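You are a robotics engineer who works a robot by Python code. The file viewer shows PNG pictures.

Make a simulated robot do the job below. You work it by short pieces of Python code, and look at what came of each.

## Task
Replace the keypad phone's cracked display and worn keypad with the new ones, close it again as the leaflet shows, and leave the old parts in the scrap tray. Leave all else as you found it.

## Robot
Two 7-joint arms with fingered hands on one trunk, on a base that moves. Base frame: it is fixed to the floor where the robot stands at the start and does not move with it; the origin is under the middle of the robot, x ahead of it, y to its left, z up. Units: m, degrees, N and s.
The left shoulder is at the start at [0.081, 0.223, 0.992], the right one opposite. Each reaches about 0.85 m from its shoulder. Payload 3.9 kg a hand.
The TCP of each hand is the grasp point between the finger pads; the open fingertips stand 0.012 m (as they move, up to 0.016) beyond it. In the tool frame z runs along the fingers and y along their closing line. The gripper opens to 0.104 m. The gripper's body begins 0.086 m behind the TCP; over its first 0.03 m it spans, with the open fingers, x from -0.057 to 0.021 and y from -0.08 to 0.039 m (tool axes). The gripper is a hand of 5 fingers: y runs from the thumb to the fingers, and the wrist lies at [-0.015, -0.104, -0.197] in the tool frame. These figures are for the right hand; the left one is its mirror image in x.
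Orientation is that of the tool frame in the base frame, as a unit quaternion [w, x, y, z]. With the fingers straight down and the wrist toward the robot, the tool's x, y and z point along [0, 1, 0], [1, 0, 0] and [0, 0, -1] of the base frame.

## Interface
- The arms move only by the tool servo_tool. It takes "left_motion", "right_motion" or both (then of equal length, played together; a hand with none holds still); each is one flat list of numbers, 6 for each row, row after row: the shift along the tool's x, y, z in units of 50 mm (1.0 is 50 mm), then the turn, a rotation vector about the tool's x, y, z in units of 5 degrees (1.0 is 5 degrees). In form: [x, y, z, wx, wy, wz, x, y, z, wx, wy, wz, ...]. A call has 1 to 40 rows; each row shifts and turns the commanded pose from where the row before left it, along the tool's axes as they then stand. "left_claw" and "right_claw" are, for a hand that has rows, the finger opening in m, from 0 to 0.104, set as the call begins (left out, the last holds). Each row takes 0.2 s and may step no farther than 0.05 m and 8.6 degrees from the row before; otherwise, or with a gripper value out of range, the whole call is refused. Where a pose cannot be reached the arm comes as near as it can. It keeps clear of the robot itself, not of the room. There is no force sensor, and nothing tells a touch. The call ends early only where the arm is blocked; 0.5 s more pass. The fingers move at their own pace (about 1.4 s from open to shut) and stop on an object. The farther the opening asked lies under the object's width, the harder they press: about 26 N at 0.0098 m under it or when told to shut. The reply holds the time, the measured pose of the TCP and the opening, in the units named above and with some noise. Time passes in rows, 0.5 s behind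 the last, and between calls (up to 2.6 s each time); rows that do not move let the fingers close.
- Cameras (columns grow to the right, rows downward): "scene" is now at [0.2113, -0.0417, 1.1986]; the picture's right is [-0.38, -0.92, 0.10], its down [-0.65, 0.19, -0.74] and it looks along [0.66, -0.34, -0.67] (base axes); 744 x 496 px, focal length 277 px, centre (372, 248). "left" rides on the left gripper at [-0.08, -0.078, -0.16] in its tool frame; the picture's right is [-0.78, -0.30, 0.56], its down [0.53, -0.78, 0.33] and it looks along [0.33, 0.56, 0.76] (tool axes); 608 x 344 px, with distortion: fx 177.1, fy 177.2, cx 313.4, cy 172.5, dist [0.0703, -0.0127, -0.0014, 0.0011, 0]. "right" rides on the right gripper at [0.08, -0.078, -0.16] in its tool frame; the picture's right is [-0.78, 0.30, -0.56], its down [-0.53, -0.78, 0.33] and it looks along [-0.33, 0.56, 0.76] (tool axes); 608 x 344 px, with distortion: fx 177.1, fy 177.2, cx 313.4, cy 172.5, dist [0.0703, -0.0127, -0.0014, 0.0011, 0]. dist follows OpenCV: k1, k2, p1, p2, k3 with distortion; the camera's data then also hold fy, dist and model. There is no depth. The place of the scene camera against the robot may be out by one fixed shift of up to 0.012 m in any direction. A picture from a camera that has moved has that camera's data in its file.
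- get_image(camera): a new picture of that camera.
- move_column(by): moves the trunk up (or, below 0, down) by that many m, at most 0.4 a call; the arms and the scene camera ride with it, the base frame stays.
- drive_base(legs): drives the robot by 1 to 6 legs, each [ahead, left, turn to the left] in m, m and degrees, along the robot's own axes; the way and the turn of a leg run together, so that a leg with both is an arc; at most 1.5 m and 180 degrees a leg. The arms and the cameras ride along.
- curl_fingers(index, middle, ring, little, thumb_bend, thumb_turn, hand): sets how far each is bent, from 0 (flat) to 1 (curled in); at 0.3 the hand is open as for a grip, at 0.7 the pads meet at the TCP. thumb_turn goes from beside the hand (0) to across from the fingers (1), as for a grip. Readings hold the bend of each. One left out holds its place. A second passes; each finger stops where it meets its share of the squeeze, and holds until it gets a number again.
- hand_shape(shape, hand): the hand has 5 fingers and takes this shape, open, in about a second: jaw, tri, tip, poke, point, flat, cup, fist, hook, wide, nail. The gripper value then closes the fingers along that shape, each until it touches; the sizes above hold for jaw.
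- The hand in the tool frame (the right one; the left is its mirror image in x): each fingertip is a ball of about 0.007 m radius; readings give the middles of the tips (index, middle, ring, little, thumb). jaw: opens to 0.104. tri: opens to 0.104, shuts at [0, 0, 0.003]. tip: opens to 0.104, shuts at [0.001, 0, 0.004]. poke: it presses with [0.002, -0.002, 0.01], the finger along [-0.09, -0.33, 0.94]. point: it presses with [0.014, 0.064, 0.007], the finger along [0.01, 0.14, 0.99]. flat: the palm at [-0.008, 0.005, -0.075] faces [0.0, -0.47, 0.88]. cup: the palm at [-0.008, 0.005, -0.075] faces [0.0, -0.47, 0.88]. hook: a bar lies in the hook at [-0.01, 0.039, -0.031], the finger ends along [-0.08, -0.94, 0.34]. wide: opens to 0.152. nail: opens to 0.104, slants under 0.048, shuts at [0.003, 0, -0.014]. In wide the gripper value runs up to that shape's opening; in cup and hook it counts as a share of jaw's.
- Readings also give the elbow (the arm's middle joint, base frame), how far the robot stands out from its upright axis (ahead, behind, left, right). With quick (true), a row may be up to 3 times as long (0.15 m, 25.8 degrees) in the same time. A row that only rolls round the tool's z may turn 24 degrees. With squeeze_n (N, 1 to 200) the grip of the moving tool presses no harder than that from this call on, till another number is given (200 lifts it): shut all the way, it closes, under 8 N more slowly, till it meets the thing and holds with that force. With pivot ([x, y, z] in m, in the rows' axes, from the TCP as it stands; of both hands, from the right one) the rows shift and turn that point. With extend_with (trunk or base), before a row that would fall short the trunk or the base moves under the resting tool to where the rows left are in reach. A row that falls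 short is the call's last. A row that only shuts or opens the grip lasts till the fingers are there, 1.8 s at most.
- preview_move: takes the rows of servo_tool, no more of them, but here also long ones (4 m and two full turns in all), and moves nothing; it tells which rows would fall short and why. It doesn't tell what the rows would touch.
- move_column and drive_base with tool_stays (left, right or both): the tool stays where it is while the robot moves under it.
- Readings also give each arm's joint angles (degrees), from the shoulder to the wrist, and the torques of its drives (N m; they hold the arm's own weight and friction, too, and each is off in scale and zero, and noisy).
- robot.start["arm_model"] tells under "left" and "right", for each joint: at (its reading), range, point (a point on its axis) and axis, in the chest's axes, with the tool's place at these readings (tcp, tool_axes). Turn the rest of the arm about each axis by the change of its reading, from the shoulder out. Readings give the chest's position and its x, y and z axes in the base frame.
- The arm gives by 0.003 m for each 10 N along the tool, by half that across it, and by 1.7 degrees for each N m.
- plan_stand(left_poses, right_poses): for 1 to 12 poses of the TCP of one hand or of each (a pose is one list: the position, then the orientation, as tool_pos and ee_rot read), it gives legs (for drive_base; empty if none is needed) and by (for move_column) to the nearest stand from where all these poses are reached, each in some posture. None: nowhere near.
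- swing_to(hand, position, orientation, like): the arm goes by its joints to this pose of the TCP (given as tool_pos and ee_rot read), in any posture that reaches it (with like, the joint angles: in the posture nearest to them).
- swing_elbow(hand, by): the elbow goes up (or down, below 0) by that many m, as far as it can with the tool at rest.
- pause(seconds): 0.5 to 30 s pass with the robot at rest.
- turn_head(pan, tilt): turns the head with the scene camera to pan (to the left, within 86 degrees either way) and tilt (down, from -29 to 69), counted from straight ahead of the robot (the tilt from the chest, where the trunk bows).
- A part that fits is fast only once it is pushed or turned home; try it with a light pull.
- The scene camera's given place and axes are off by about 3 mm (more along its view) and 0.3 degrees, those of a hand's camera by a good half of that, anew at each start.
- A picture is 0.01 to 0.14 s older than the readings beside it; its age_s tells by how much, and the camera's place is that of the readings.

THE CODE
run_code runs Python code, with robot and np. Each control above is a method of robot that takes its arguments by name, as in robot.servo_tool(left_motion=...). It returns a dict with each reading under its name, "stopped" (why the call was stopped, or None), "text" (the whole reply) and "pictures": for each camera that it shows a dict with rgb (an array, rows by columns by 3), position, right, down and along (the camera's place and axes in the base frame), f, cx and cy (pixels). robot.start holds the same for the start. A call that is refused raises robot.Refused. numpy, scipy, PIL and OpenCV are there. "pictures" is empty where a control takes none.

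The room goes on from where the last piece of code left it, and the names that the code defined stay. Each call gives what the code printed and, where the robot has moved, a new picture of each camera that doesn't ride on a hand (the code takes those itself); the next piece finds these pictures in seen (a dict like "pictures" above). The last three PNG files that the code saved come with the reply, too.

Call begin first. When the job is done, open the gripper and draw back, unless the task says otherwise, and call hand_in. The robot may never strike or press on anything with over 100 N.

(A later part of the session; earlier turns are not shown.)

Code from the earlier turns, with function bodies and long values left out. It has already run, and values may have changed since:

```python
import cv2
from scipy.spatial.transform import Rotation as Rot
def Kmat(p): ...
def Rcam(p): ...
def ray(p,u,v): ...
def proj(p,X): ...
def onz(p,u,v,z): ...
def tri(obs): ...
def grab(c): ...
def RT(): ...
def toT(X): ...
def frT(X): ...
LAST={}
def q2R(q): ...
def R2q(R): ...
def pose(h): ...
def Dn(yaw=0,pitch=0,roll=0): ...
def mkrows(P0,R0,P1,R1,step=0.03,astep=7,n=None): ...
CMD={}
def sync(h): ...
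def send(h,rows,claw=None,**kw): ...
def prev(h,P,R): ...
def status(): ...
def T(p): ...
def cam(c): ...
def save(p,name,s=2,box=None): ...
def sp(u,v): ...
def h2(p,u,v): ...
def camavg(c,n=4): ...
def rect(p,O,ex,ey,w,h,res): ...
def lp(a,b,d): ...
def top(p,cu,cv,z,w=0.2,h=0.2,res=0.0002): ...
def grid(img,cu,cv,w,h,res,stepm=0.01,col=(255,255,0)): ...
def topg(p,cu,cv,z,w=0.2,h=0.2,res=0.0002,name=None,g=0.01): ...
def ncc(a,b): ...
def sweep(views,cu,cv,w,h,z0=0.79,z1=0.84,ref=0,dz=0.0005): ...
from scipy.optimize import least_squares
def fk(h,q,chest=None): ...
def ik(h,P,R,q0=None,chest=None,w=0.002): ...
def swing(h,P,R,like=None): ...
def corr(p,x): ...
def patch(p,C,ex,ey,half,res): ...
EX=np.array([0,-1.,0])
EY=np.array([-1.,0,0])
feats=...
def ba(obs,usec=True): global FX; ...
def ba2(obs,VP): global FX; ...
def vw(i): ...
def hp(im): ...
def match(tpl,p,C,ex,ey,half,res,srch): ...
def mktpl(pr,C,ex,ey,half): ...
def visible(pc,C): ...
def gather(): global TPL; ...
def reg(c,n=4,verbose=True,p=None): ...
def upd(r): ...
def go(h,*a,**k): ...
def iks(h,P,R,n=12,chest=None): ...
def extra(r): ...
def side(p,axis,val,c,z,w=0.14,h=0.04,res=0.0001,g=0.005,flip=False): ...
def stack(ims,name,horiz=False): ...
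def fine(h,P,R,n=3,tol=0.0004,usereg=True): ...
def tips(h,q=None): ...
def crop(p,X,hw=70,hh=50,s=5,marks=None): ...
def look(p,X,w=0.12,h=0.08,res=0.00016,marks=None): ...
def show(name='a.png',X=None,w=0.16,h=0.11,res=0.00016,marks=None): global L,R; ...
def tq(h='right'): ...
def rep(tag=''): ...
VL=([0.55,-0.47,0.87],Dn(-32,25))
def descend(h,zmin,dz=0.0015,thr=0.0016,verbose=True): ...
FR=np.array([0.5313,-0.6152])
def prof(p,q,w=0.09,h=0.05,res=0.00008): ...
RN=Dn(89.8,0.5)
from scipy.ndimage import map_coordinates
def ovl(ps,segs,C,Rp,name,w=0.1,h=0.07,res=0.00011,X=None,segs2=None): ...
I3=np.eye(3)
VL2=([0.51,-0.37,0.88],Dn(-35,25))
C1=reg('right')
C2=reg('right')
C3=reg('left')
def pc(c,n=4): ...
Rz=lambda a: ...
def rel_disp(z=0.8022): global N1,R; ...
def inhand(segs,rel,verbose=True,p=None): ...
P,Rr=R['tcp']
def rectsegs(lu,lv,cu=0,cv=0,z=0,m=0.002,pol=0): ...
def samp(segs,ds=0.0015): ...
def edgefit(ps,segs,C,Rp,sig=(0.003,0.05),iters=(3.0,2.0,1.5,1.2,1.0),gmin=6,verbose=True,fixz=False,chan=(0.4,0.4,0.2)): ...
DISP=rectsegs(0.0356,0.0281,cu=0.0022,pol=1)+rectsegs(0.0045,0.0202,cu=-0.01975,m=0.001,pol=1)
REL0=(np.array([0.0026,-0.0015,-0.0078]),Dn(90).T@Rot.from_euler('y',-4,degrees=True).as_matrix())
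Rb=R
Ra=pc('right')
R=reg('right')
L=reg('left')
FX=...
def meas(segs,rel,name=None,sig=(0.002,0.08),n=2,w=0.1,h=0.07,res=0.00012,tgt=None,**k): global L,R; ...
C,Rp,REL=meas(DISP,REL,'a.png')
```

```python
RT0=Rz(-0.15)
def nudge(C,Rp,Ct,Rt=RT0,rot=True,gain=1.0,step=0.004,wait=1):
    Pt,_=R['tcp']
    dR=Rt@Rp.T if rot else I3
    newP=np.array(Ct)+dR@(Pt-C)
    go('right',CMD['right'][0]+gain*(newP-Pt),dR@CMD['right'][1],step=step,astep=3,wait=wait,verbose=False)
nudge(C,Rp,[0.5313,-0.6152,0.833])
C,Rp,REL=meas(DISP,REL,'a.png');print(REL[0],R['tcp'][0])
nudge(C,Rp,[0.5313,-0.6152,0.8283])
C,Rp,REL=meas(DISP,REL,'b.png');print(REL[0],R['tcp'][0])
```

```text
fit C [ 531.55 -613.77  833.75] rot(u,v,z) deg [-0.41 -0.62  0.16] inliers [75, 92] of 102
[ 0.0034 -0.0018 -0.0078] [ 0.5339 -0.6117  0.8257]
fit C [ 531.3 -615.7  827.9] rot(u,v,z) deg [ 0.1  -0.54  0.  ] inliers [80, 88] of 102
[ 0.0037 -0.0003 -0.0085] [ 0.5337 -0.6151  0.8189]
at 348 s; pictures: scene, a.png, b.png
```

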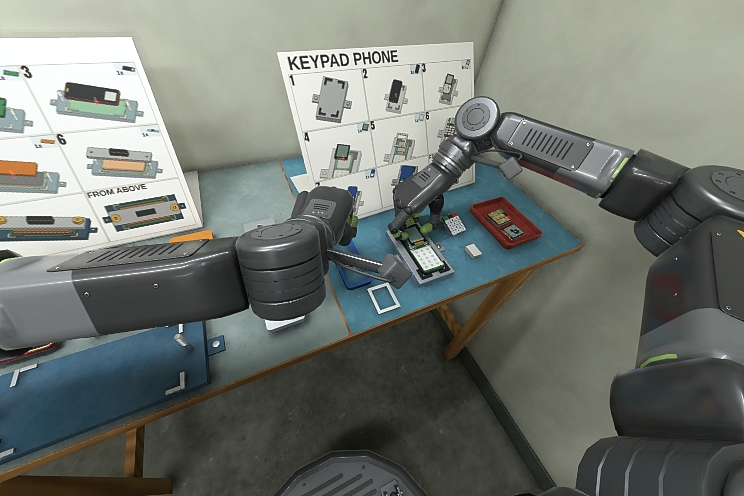

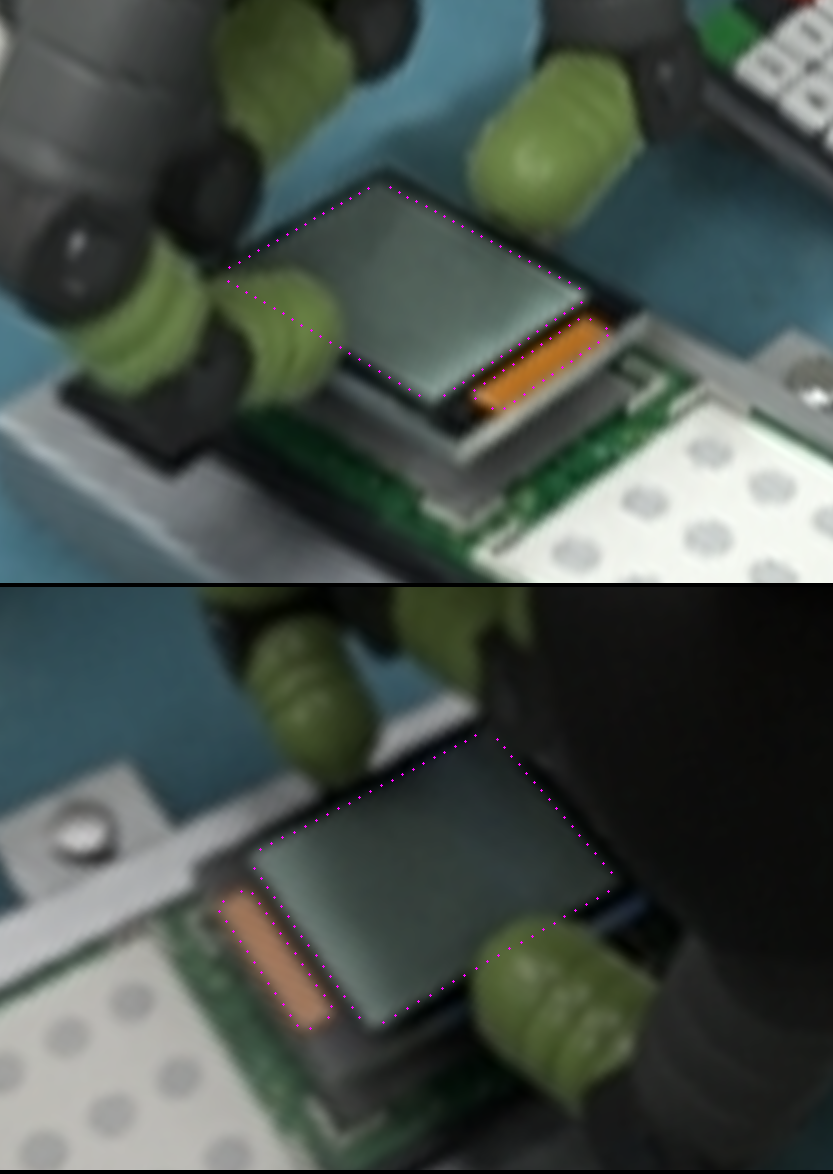

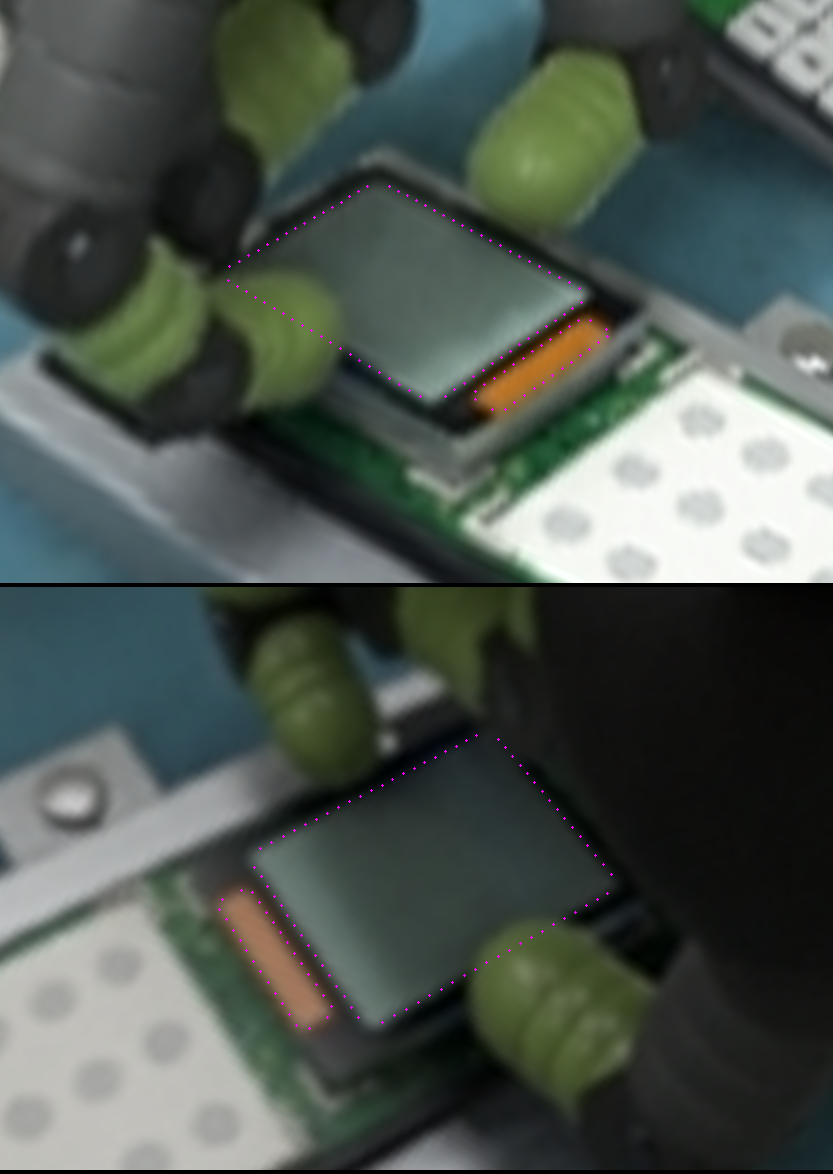

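```python
def servo(segs,Ct,zs,tol=0.0005,maxit=12,gain=0.7,**k):
    "step down through the heights zs, going on only while the part is centred"
    global C,Rp,REL
    i=0
    for it in range(maxit):
        e=np.array(Ct[:2])-C[:2]
        if np.abs(e).max()<tol and (i==0 or abs(C[2]-zs[i-1])<0.0012):
            if i==len(zs): return True
            i+=1
        z=zs[max(i-1,0)]
        go('right',d=[gain*e[0],gain*e[1],(z-C[2])*0.9],wait=1,verbose=False)
        C,Rp,REL=meas(segs,REL,verbose=False,**k)
        print('it',it,'aim z',z,'err mm',((C-Ct)*1000).round(2),'rot',np.degrees(Rot.from_matrix(Rp).as_rotvec()).round(1),'sag %.1f'%((pose('right')[0][2]-CMD['right'][0][2])*1000),tq()[[0,2,4,5]])
    return False
DC=np.array([0.5313,-0.61524,0.8238])
print(servo(DISP,DC,[0.8262],tol=0.0005,maxit=8))
ovl([L,R],DISP,C,Rp,'a.png',0.1,0.07,0.00012)
```

```text
it 0 aim z 0.8262 err mm [ 1.19 -0.72  2.13] rot [2.6 0.3 2.5] sag 0.0 [13.32 10.32  0.9   0.2 ]
it 1 aim z 0.8262 err mm [-0.75  0.39  2.3 ] rot [ 2.3 -1.1  1.2] sag -1.7 [13.01 10.3   0.91  0.21]
it 2 aim z 0.8262 err mm [0.45 0.01 2.59] rot [ 2.2 -0.8  1.2] sag -0.5 [13.19 10.38  0.99  0.06]
True
at 351 s; pictures: scene, a.png
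```

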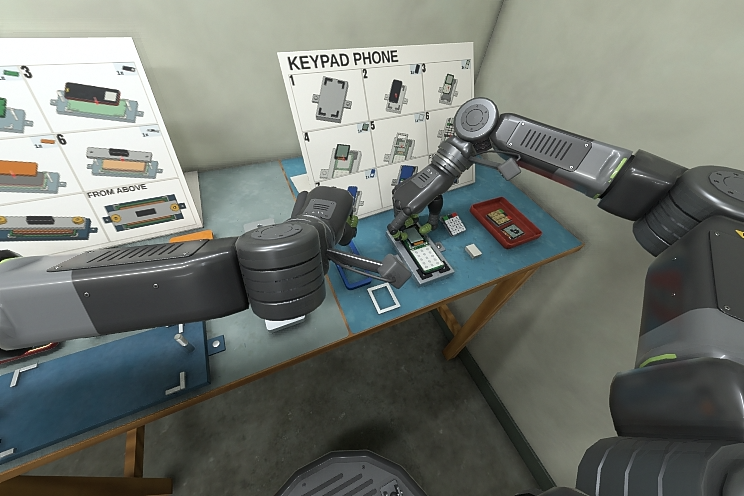

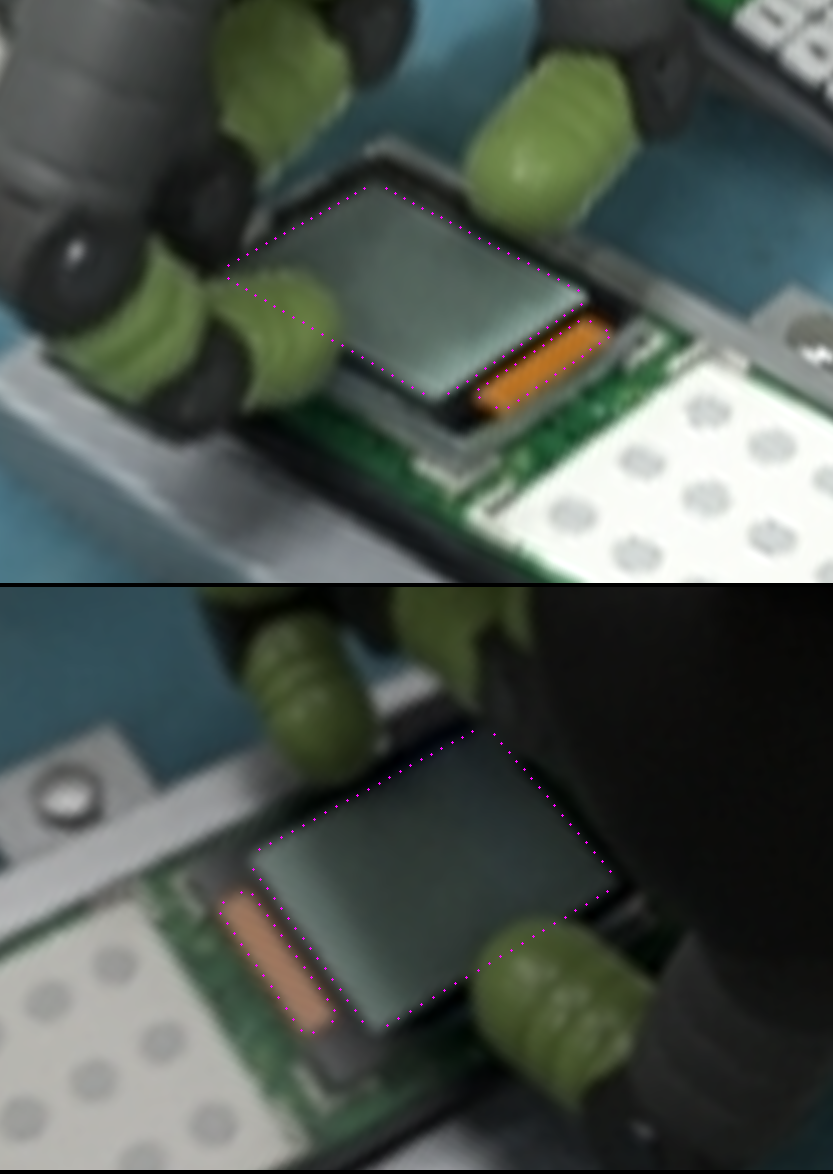

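```python
import inspect
_ef=edgefit
def padmask(p):
    im=cv2.GaussianBlur(p['rgb'].astype(np.float32),(0,0),0.7); r,g,b=im[...,0],im[...,1],im[...,2]
    m=((g-b)>0.33*g)&(g>r*1.08)&(r>b*1.25)&(g>25)
    return cv2.dilate(m.astype(np.uint8),np.ones((5,5),np.uint8))>0
def edgefit(ps,segs,C,Rp,sig=(0.003,0.05),iters=(2.5,2.0,1.5,1.2,1.0),gmin=6,verbose=True,fixz=False,chan=(0.4,0.4,0.2),mask=True):
    M,Tn,Nn=samp(segs,0.001); C=np.array(C,float); C0,R0=C.copy(),Rp.copy()
    from scipy.ndimage import spline_filter
    ims=[cv2.GaussianBlur(p['rgb'].astype(np.float32),(0,0),0.4) for p in ps]
    sp_=[[spline_filter(im[...,c],3) for c in range(3)] for im in ims]; mk=[padmask(p) for p in ps]
    for rad in iters:
        data=[]
        for p,im,sf,mm in zip(ps,ims,sp_,mk):
            X=C+M@Rp.T; uv=proj(p,X); t=proj(p,X+0.0005*Tn@Rp.T)-uv; t/=np.linalg.norm(t,axis=1,keepdims=True); nn=np.c_[-t[:,1],t[:,0]]
            pol=np.sign(np.round(((proj(p,X+0.0005*Nn@Rp.T)-uv)*nn).sum(1),6))
            s=np.arange(-rad-0.6,rad+0.61,0.1); pts=uv[:,None,:]+s[None,:,None]*nn[:,None,:]
            pr=np.stack([map_coordinates(sf[c],[pts[...,1],pts[...,0]],order=3,mode='nearest',prefilter=False) for c in range(3)],-1)
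            dd=pr[:,10:]-pr[:,:-10]; g=np.linalg.norm(dd,axis=2); sc=s[5:-5]
            g=np.where(pol[:,None]!=0,1.7*pol[:,None]*(dd@np.array(chan)),g)
            loc=np.zeros_like(g,bool); loc[:,1:-1]=(g[:,1:-1]>=g[:,:-2])&(g[:,1:-1]>g[:,2:])
            sco=np.where(loc,g*np.exp(-0.5*(sc/rad)**2),0); k=sco.argmax(1); gg=g[np.arange(len(k)),k]
            ok=(sco.max(1)>0)&(gg>gmin)&(uv[:,0]>3)&(uv[:,0]<im.shape[1]-4)&(uv[:,1]>3)&(uv[:,1]<im.shape[0]-4)
            if mask: ok&=~mm[np.clip(uv[:,1].round().astype(int),0,im.shape[0]-1),np.clip(uv[:,0].round().astype(int),0,im.shape[1]-1)]
            data.append((p,ok,uv+sc[k][:,None]*nn,nn,np.clip(gg/40,0.5,1)))
        def f(x):
            Cn=C+x[:3];Rn=Rot.from_rotvec(x[3:]).as_matrix()@Rp; X=Cn+M@Rn.T; r=[]
            for p,ok,q,nn,w in data:
                if not ok.any(): continue
                e=((proj(p,X[ok])-q[ok])*nn[ok]).sum(1)/0.25; sc=max(1.5,rad*rad*0.6)
                r.append(w[ok]*np.sign(e)*sc*np.sqrt(np.log1p((e/sc)**2)))
            s0=np.array([sig[0]]*3); s1=np.array([sig[1]]*3)
            if fixz: s0[2]=1e-5; s1[:2]=1e-4
            return np.r_[np.concatenate(r),(Cn-C0)/s0*2,Rot.from_matrix(Rn@R0.T).as_rotvec()/s1*2]
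        x=least_squares(f,np.zeros(6),x_scale=[.001]*3+[.03]*3).x
        C=C+x[:3];Rp=Rot.from_rotvec(x[3:]).as_matrix()@Rp
    inl=[(int((np.abs(((proj(p,(C+M@Rp.T)[ok])-q[ok])*nn[ok]).sum(1))<0.35).sum()),int(ok.sum())) if ok.any() else 0 for p,ok,q,nn,w in data]
    if verbose: print('fit C',(C*1000).round(2),'rot(u,v,z) deg',np.degrees(Rot.from_matrix(Rp).as_rotvec()).round(2),'inliers',inl,'of',len(M))
    return C,Rp
L=reg('left',n=6);R=reg('right',n=6)
for ps in ([L,R],[L],[R]): edgefit(ps,DISP,C,I3,sig=(0.003 if len(ps)>1 else 0.0005,0.08))
C,Rp=edgefit([L,R],DISP,C,I3,sig=(0.003,0.08))
stack([topg(p,0.531,-0.615,C[2],0.056,0.066,0.0001) for p in (L,R)],'a.png',True)
print(np.degrees(Rot.from_matrix(R['tcp'][1]@CMD['right'][1].T).as_rotvec()),LAST['right_fingertips'])
```

```text
left reg n 18 in 18 med 0.1 true tcp [ 0.5501 -0.4718  0.8703] minus read mm [-0.6 -0.1  1. ]
right reg n 14 in 13 med 0.16 true tcp [ 0.5324 -0.6126  0.8183] minus read mm [-1.   0.1 -0.3]
fit C [ 531.84 -615.26  826.34] rot(u,v,z) deg [ 2.28 -0.93  1.22] inliers [(113, 117), (124, 128)] of 150
fit C [ 531.76 -615.15  826.42] rot(u,v,z) deg [ 1.96 -0.95  1.51] inliers [(112, 117)] of 150
fit C [ 531.78 -615.36  826.47] rot(u,v,z) deg [ 3.   -0.32  1.39] inliers [(123, 128)] of 150
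fit C [ 531.84 -615.26  826.34] rot(u,v,z) deg [ 2.28 -0.93  1.22] inliers [(113, 117), (124, 128)] of 150
[-0.0475  0.0593 -0.0056] [[0.0018, 0.021, -0.0138], [-0.0086, -0.0013, -0.0585], [-0.0256, -0.0035, -0.0666], [-0.0381, -0.0044, -0.0698], [0.0018, -0.0231, -0.0137]]
at 351 s; pictures: a.png
```

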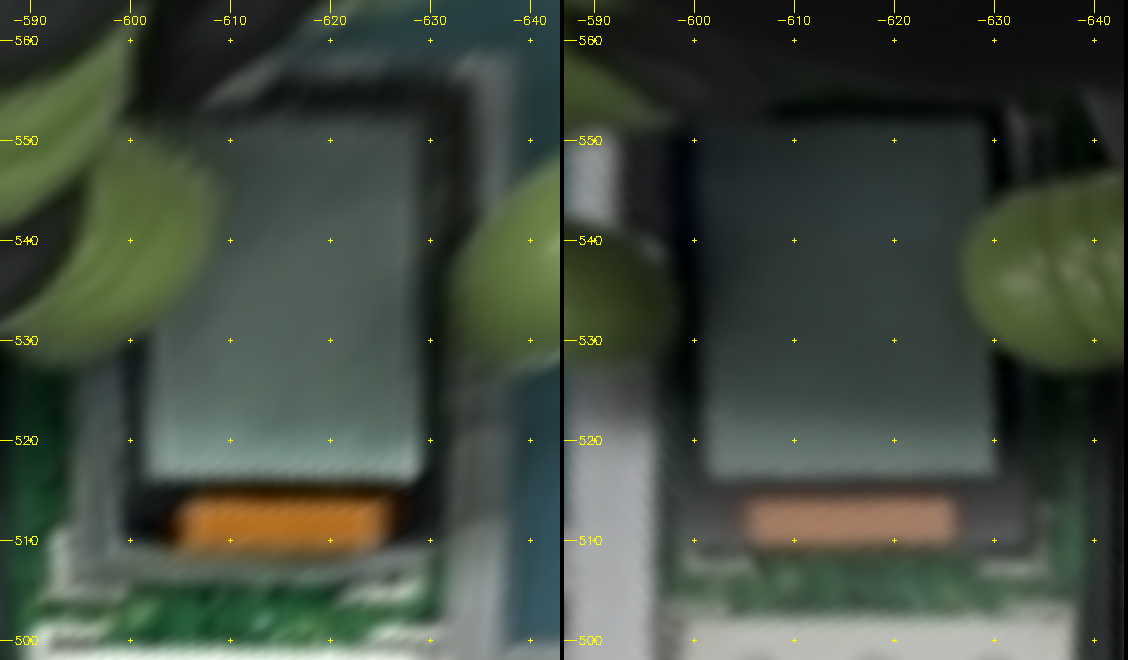

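```python
P,Rr=R['tcp'];REL=(Rr.T@(C-P),Rr.T@Rp)
nudge(C,Rp,[DC[0],DC[1],0.8268])
C,Rp,REL=meas(DISP,REL)
print(servo(DISP,DC,[0.826,0.8245],tol=0.0005,maxit=10))
ovl([L,R],DISP,C,Rp,'a.png',0.1,0.07,0.00012)
```

```text
fit C [ 531.93 -614.98  827.01] rot(u,v,z) deg [ 0.36 -0.39 -0.46] inliers [(111, 117), (127, 131)] of 150
it 0 aim z 0.826 err mm [-0.7  -0.07  2.5 ] rot [ 0.  -0.3 -0.5] sag -0.4 [13.25 10.38  0.9   0.26]
it 1 aim z 0.826 err mm [-0.21  0.39  1.88] rot [ 0.6 -0.3 -0.4] sag -0.6 [13.45 10.34  0.97  0.13]
it 2 aim z 0.826 err mm [-0.25  0.41  1.9 ] rot [ 0.6 -0.2 -0.4] sag -0.9 [13.8  10.52  0.98  0.15]
it 3 aim z 0.8245 err mm [ 0.86 -0.55  1.48] rot [ 0.6 -0.2 -0.2] sag -0.0 [13.15 10.6   0.97  0.11]
it 4 aim z 0.8245 err mm [-0.32  0.38  0.87] rot [ 0.9  0.  -0.1] sag 0.3 [13.3  10.55  0.91  0.27]
True
at 354 s; pictures: scene, a.png
```

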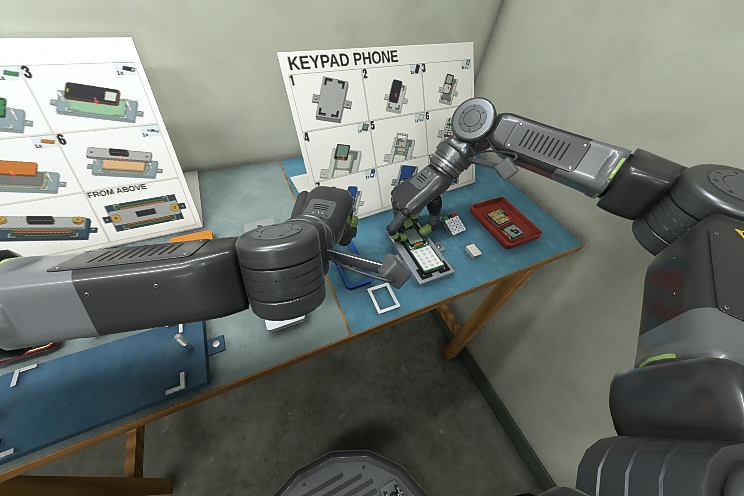

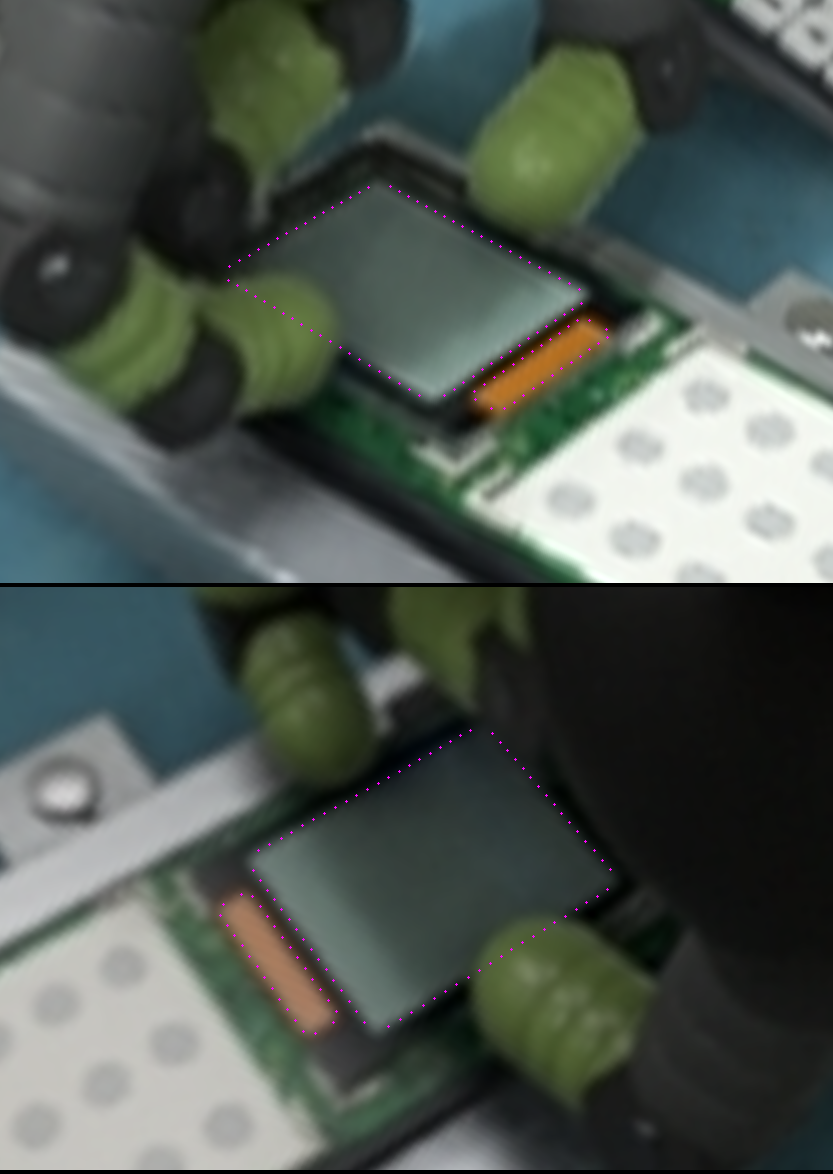

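```python
def stepdown(segs,Ct,n,dz=0.0008,gain=0.4,stop=0.002,**k):
    global C,Rp,REL
    for it in range(n):
        e=np.array(Ct[:2])-C[:2]
        go('right',d=[gain*e[0],gain*e[1],-dz],wait=0,verbose=False)
        C,Rp,REL=meas(segs,REL,verbose=False,**k); sag=pose('right')[0][2]-CMD['right'][0][2]
        print('err mm',((C-Ct)*1000).round(2),'rot',np.degrees(Rot.from_matrix(Rp).as_rotvec()).round(1),'sag %.1f'%(sag*1000),tq()[[0,2,4,5]],'tcp z %.4f'%R['tcp'][0][2],LAST['right_finger_gap'])
        if sag>stop: break
stepdown(DISP,DC,5)
ovl([L,R],DISP,C,Rp,'a.png',0.1,0.07,0.00012)
```

```text
err mm [-0.18 -0.13  0.06] rot [ 1.   0.1 -0.1] sag -1.0 [12.96 10.06  0.93  0.16] tcp z 0.8149 0.0283
err mm [ 0.1  -0.12 -0.07] rot [ 0.6  0.2 -0.4] sag -0.5 [12.85 10.26  0.91  0.24] tcp z 0.8148 0.0282
err mm [-0.4   0.37 -0.04] rot [-0.1  0.4 -0.8] sag 0.1 [12.6   8.34  0.72 -0.19] tcp z 0.8151 0.0283
err mm [-0.37  0.34 -0.14] rot [-0.1  0.6 -0.8] sag -0.0 [11.41  8.1   0.32  0.14] tcp z 0.8143 0.0284
err mm [-0.35  0.35 -0.14] rot [-0.1  0.6 -0.8] sag 0.8 [11.59  8.09  0.3   0.18] tcp z 0.8142 0.0288
at 356 s; pictures: scene, a.png
```

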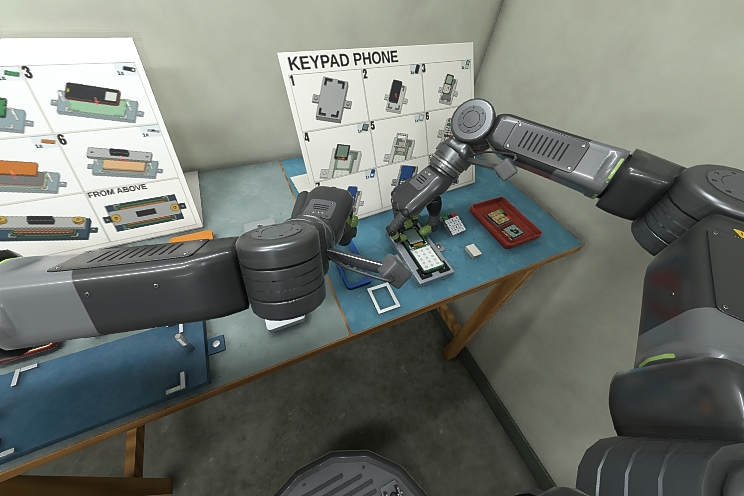

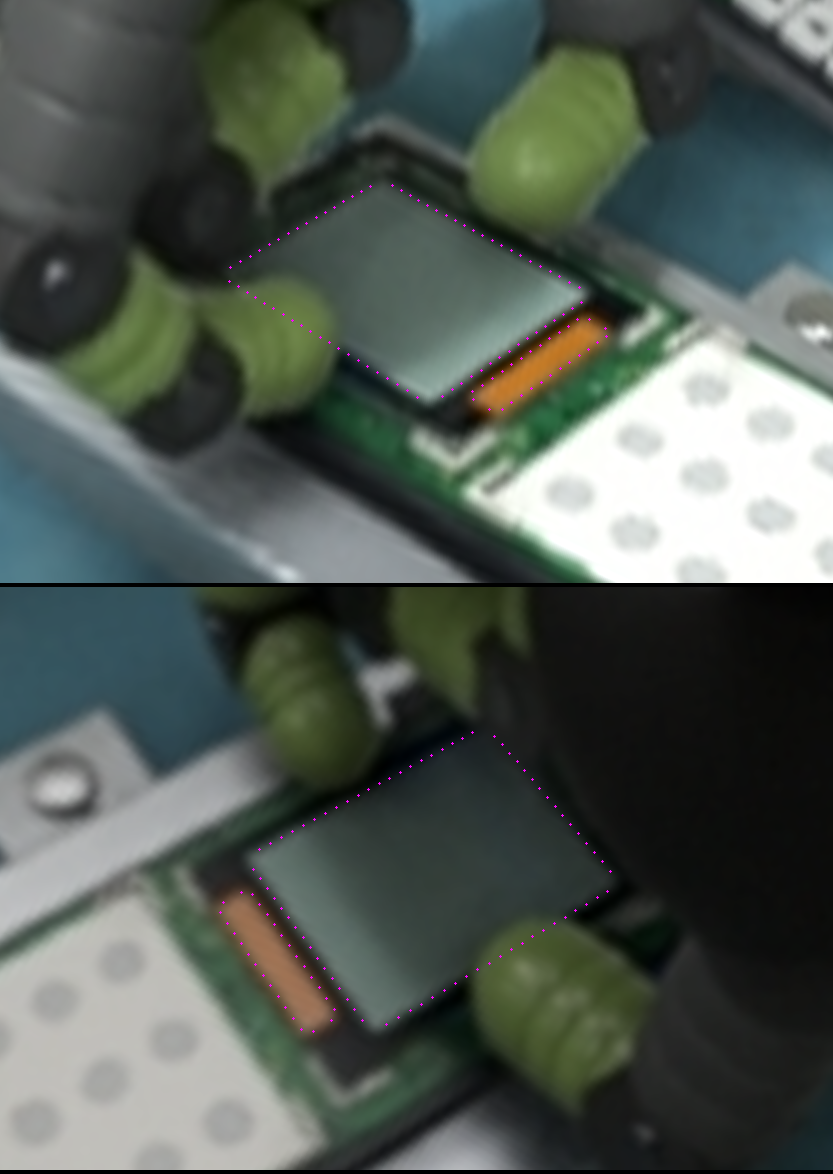

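```python
go('right',d=[0,0,0.001],wait=1)
go('right',claw=0.036,wait=4)
go('right',d=[0,0,0.008],step=0.003)
go('right',d=[0,0,0.04],R=RN,step=0.01)
L=reg('left');R=reg('right')
edgefit([L,R],DISP,DC,I3)
upd(robot.hand_shape(shape='poke',hand='right'))
print(LAST['right_fingertips'],LAST['right_finger_gap'])
go('right',[0.5325,-0.6135,0.85],RN,step=0.01,wait=2)
show('a.png',[*FR,0.835],0.12,0.09,0.00014,marks=tips('right')[[0]])
```

```text
right at [ 0.533  -0.6125  0.8135] err mm [-0.7  3.4 -0.3] deg [ 0.2  0.  -0.1] gap 0.0288
right at [ 0.5333 -0.6127  0.8133] err mm [-0.5  3.2 -0.5] deg [0.1 0.  0.1] gap 0.0369
right at [ 0.5344 -0.6153  0.8206] err mm [ 0.6  0.5 -1.2] deg [-0.   0.1 -0. ] gap 0.0367
right at [ 0.5321 -0.6137  0.8608] err mm [-1.6  2.2 -1. ] deg [-0.1 -0.4 -0.1] gap 0.0359
left reg n 19 in 19 med 0.11 true tcp [ 0.5499 -0.4718  0.8703] minus read mm [-0.7 -0.2  1.2]
right reg n 15 in 14 med 0.12 true tcp [ 0.5323 -0.6147  0.8607] minus read mm [ 0.2 -1.  -0.1]
fit C [ 530.93 -614.95  823.76] rot(u,v,z) deg [ 0.37  0.41 -0.56] inliers [(139, 141), (114, 115)] of 150
[[0.0013, 0.0048, 0.0046], [-0.0091, -0.0031, -0.0411], [-0.025, -0.0067, -0.0509], [-0.0388, -0.0083, -0.0557], [0.0108, 0.0009, -0.038]] 0.0
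right at [ 0.5319 -0.6106  0.85  ] err mm [-0.6  2.9  0. ] deg [-0.1 -0.3 -0.1] gap 0.0
left reg n 18 in 18 med 0.11 true tcp [ 0.55   -0.4717  0.8703] minus read mm [-0.7 -0.1  1. ]
right reg n 14 in 12 med 0.12 true tcp [ 0.5309 -0.6107  0.8491] minus read mm [-1.  -0.  -0.9]
at 364 s; pictures: scene, a.png
```

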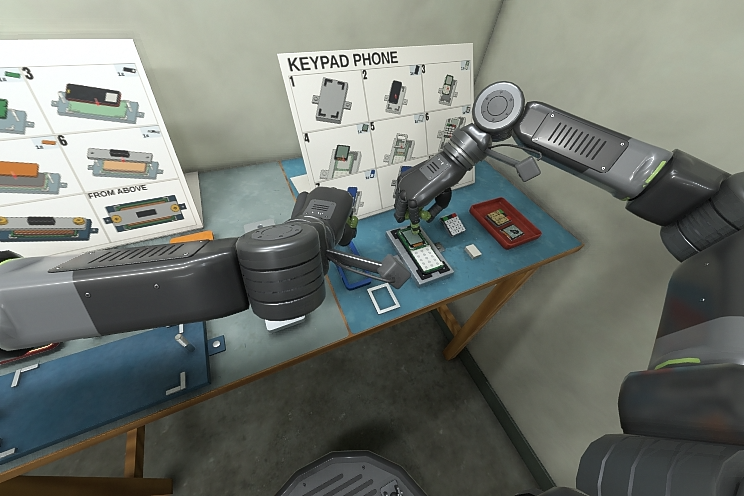

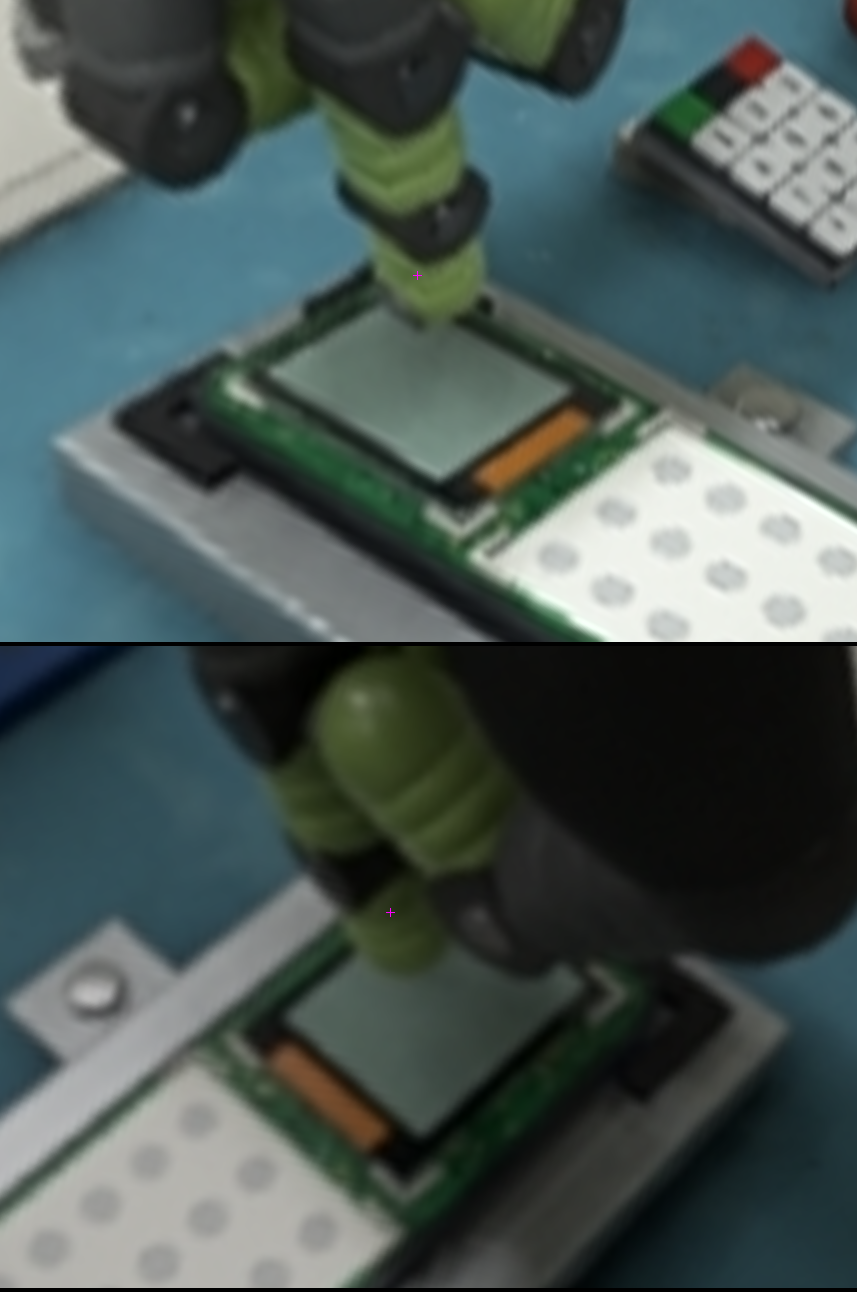

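```python
def press(u,v,ztop,sagmax=0.0025,zfloor=0.007,dz=0.001):
    t=LAST['right_fingertips'][0]
    P=np.array([u+t[0]+0.001,v-t[1],ztop+0.017])
    go('right',[P[0],P[1],max(CMD['right'][0][2],P[2]+0.005)],RN,step=0.015,verbose=False)
    go('right',P,step=0.006,wait=1,verbose=False)
    e=P-pose('right')[0]; go('right',d=e,wait=1,verbose=False); off=pose('right')[0][2]-CMD['right'][0][2]; t0=tq()
    z0=CMD['right'][0][2]
    while z0-CMD['right'][0][2]<0.004+zfloor:
        go('right',d=[0,0,-dz],verbose=False); sag=pose('right')[0][2]-CMD['right'][0][2]
        print('  z %.4f sag %.1f'%(pose('right')[0][2],sag*1000),(tq()-t0)[[0,1,2,4,5]].round(1),LAST['right_fingertips'][0])
        if sag>sagmax: break
    go('right',wait=2,verbose=False)
    go('right',d=[0,0,0.02],step=0.005,verbose=False)
press(0.531,-0.615,0.8238)
go('right',d=[0,0,0.02],wait=1)
L=reg('left');R=reg('right')
C,Rp=edgefit([L,R],DISP,DC,I3)
ovl([L,R],DISP,C,Rp,'a.png',0.1,0.07,0.00012)
```

```text
z 0.8409 sag 0.2 [ 0.5  0.2 -0.5 -0.   0.1] [0.003, 0.0002, 0.0037]
  z 0.8398 sag 0.1 [ 0.3 -0.1 -0.1 -0.   0.1] [0.003, 0.0002, 0.0037]
  z 0.8397 sag 1.0 [-0.2  0.4 -0.2 -0.   0. ] [0.003, 0.0002, 0.0037]
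  z 0.8377 sag 0.0 [ 0.2 -0.3 -0.2 -0.   0.1] [0.003, 0.0002, 0.0037]
  z 0.8355 sag -1.2 [-0.1  0.7 -0.3 -0.1  0.1] [0.003, 0.0002, 0.0037]
  z 0.8352 sag -0.5 [-0.1 -0.1 -0.3 -0.   0.1] [0.003, 0.0002, 0.0037]
  z 0.8370 sag 2.3 [-0.1 -0.  -0.3 -0.  -0. ] [0.003, 0.0002, 0.0037]
  z 0.8366 sag 2.9 [-1.6  0.7 -2.2 -0.4 -0.2] [0.0029, -0.0006, 0.0028]
right at [ 0.5374 -0.6183  0.8726] err mm [ 0.9 -0.1 -1.1] deg [-0.1 -0.3 -0.2] gap 0.0
left reg n 18 in 18 med 0.1 true tcp [ 0.5503 -0.4718  0.8703] minus read mm [-0.6 -0.1  1.1]
right reg n 18 in 18 med 0.14 true tcp [ 0.5365 -0.6183  0.8716] minus read mm [-0.9  0.1 -1. ]
fit C [ 531.26 -614.9   823.78] rot(u,v,z) deg [ 0.17  0.49 -0.71] inliers [(138, 140), (142, 143)] of 150
at 373 s; pictures: scene, a.png
```

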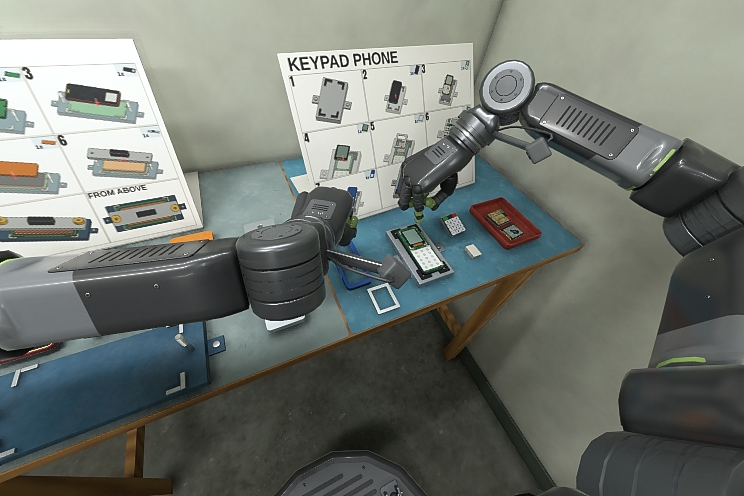

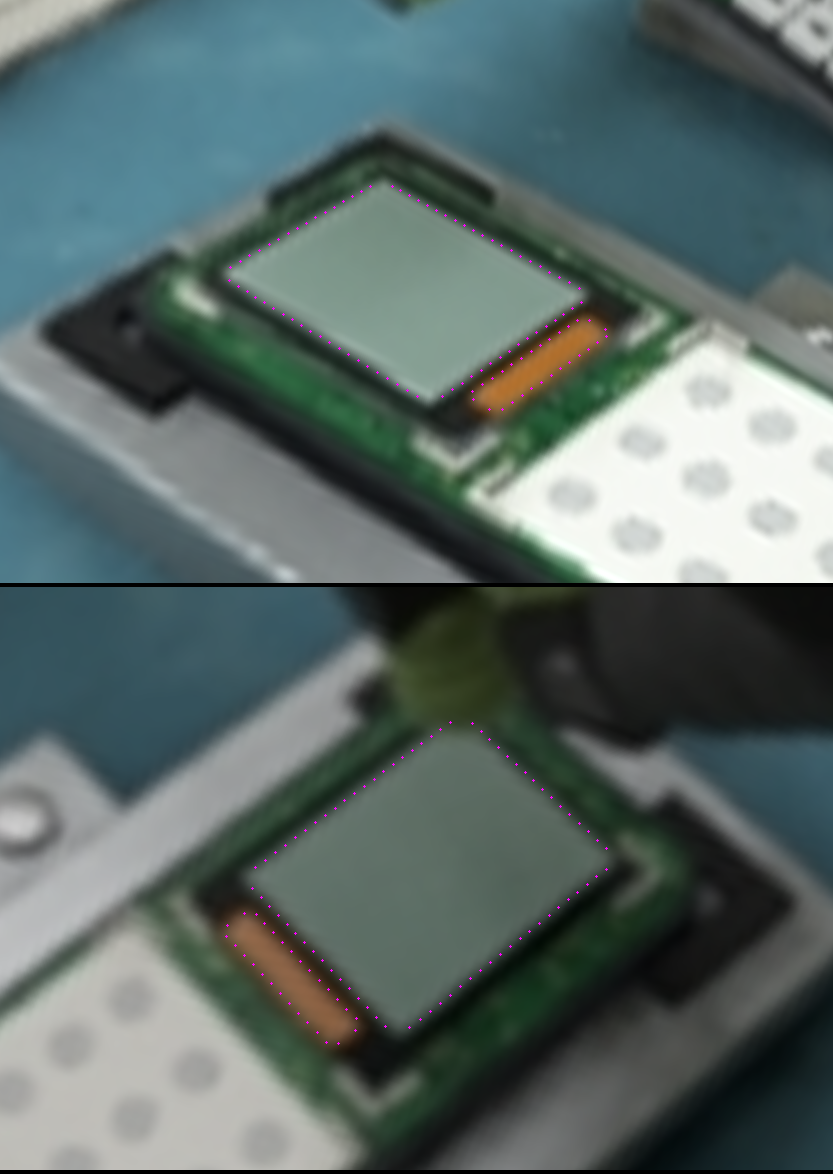

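```python
go('left',*VL2)
upd(robot.hand_shape(shape='nail',hand='right'))
go('right',[0.4455,-0.508,0.86],RN,claw=0.044,step=0.025,wait=1)
go('right',[0.4455,-0.508,0.815],RN,step=0.012,wait=2)
L=reg('left');R=reg('right')
FRAME=rectsegs(0.051,0.0407)+rectsegs(0.0385,0.029)
FM=edgefit([L],FRAME,[0.4424,-0.5086,0.8029],Rz(-1.4),fixz=True)
FMr=edgefit([R],FRAME,*FM,fixz=True)
ovl([L,R],FRAME,*FM,'a.png',0.12,0.08,0.00013); status()
```

```text
left at [ 0.5101 -0.3709  0.8792] err mm [ 0.1 -0.9 -0.8] deg [-0.2 -0.1  0.2] gap 0.0
right at [ 0.4454 -0.5065  0.8589] err mm [-0.1  1.5 -1.1] deg [-0.3 -0.2 -0.1] gap 0.0431
right at [ 0.4453 -0.5058  0.8147] err mm [-0.2  2.2 -0.3] deg [-0.1 -0.2 -0.1] gap 0.0431
left reg n 15 in 15 med 0.1 true tcp [ 0.5102 -0.3706  0.88  ] minus read mm [-0.3  0.3  0.6]
right reg n 3 in 3 med 0.11 true tcp [ 0.4454 -0.5054  0.8154] minus read mm [0.1 0.4 0.7]
fit C [ 441.96 -509.29  802.9 ] rot(u,v,z) deg [ 0.    0.   -1.47] inliers [(183, 235)] of 284
fit C [ 442.04 -508.95  802.9 ] rot(u,v,z) deg [ 0.    0.   -1.71] inliers [(222, 233)] of 284
robot x, y, heading [0.1685, -0.2686, 21.3]
stands out [0.48, 0.433, 0.413, 0.596]
trunk travel left (down, up) [-0.144, 0.247]
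left_joint angles [98.6, 26.9, -86.7, 132.2, -151.4, 74.3, -102.3]
right_joint angles [112.7, 70.5, -102.7, 123.3, 117.0, -57.1, -46.0]
left [ 0.5105 -0.3709  0.8794] elbow [0.4318 0.0405 0.9974]
right [ 0.4453 -0.5058  0.8147] elbow [ 0.2571 -0.8388  1.0318]
at 379 s; pictures: scene, a.png
```

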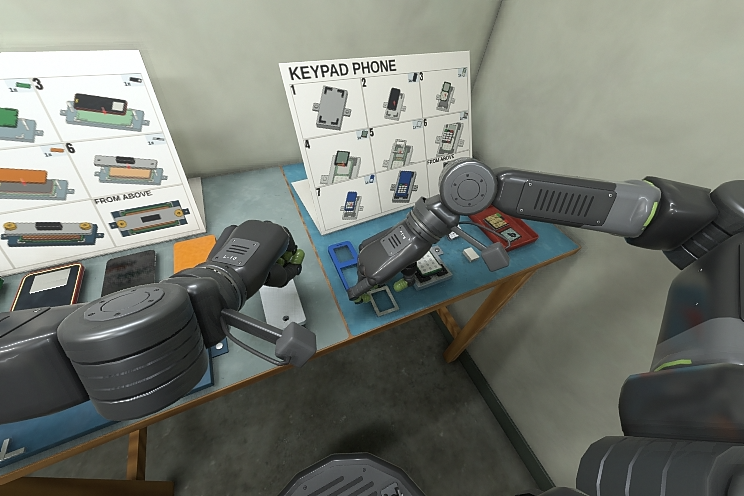

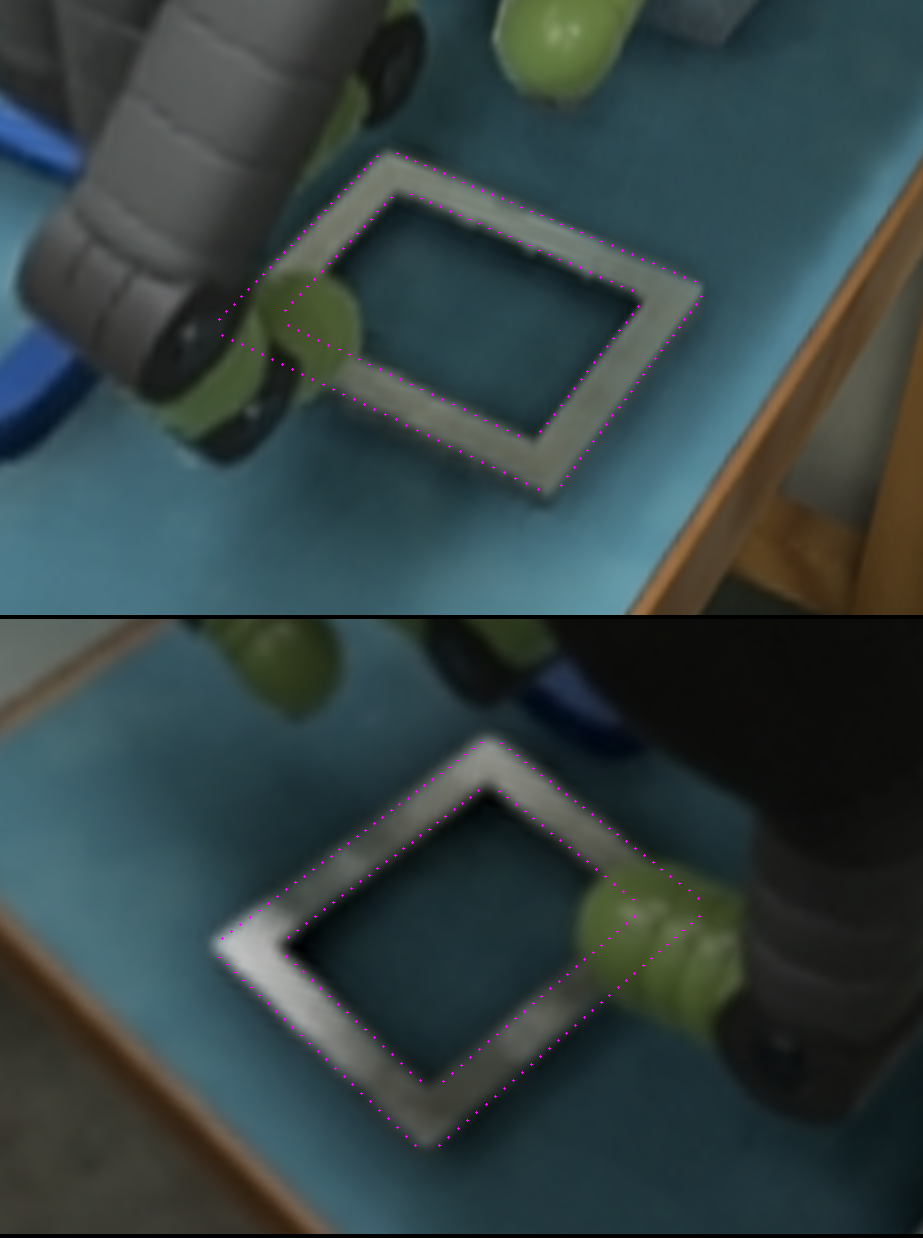

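```python
RF=Dn(88.4,0.7)
def relpart(segs,pose0,h='right'):
    global R
    R=reg('right',n=2,verbose=False); Cq,Rq=edgefit([R],segs,*pose0,fixz=True,verbose=False)
    d=Rq.T@(Cq-R['tcp'][0]); print('part-TCP mm',(d*1000).round(1),'read z %.4f'%pose('right')[0][2]); return d
go('right',[0.4455,-0.5095,0.799],RF,step=0.006,wait=1)
for i in range(5):
    d=relpart(FRAME,FM); e=np.array([d[0]+0.0035,d[1]+0.001,d[2]-0.0088])
    if np.abs(e[:2]).max()<0.0012 and abs(e[2])<0.0007: break
    go('right',d=e*0.8,wait=1,verbose=False)
go('right',claw=0.0,squeeze_n=8,wait=7)
print(LAST['right_fingertips'],tq())
go('right',d=[0,0,0.016],step=0.004,wait=1)
REL=(np.array([0.0035,-0.001,-0.0085]),RF.T@FM[1])
C,Rp,REL=meas(FRAME,REL,'a.png',w=0.12,h=0.08,res=0.00013);print(REL[0])
```

```text
right at [ 0.4447 -0.5075  0.7997] err mm [-0.8  2.   0.7] deg [-0.  -0.1 -0. ] gap 0.0431
part-TCP mm [-4.6 -1.6  3.9] read z 0.7997
part-TCP mm [-2.   1.5  8.3] read z 0.7955
part-TCP mm [-3.9 -3.5  8.4] read z 0.7940
part-TCP mm [-2.1 -1.4  9.7] read z 0.7947
part-TCP mm [-6.  -1.   8.5] read z 0.7941
right at [ 0.4454 -0.5081  0.7947] err mm [ 0.7  2.2 -0. ] deg [ 0.1 -0.1 -0. ] gap 0.0336
[[0.0017, 0.0237, -0.0129], [-0.0087, -0.0029, -0.0589], [-0.025, -0.0051, -0.0651], [-0.0376, -0.0045, -0.0713], [0.0025, -0.0266, -0.0149]] [ 9.56 -0.89  8.7   0.5   0.49  0.51 -0.03]
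right at [ 0.4433 -0.5094  0.8113] err mm [-1.3  0.8  0.6] deg [-0.  -0.1 -0. ] gap 0.0335
fit C [ 440.83 -510.49  818.49] rot(u,v,z) deg [-0.37 -2.12 -0.96] inliers [(106, 173), (177, 220)] of 284
[ 0.0034 -0.0015 -0.008 ]
at 386 s; pictures: scene, a.png
```

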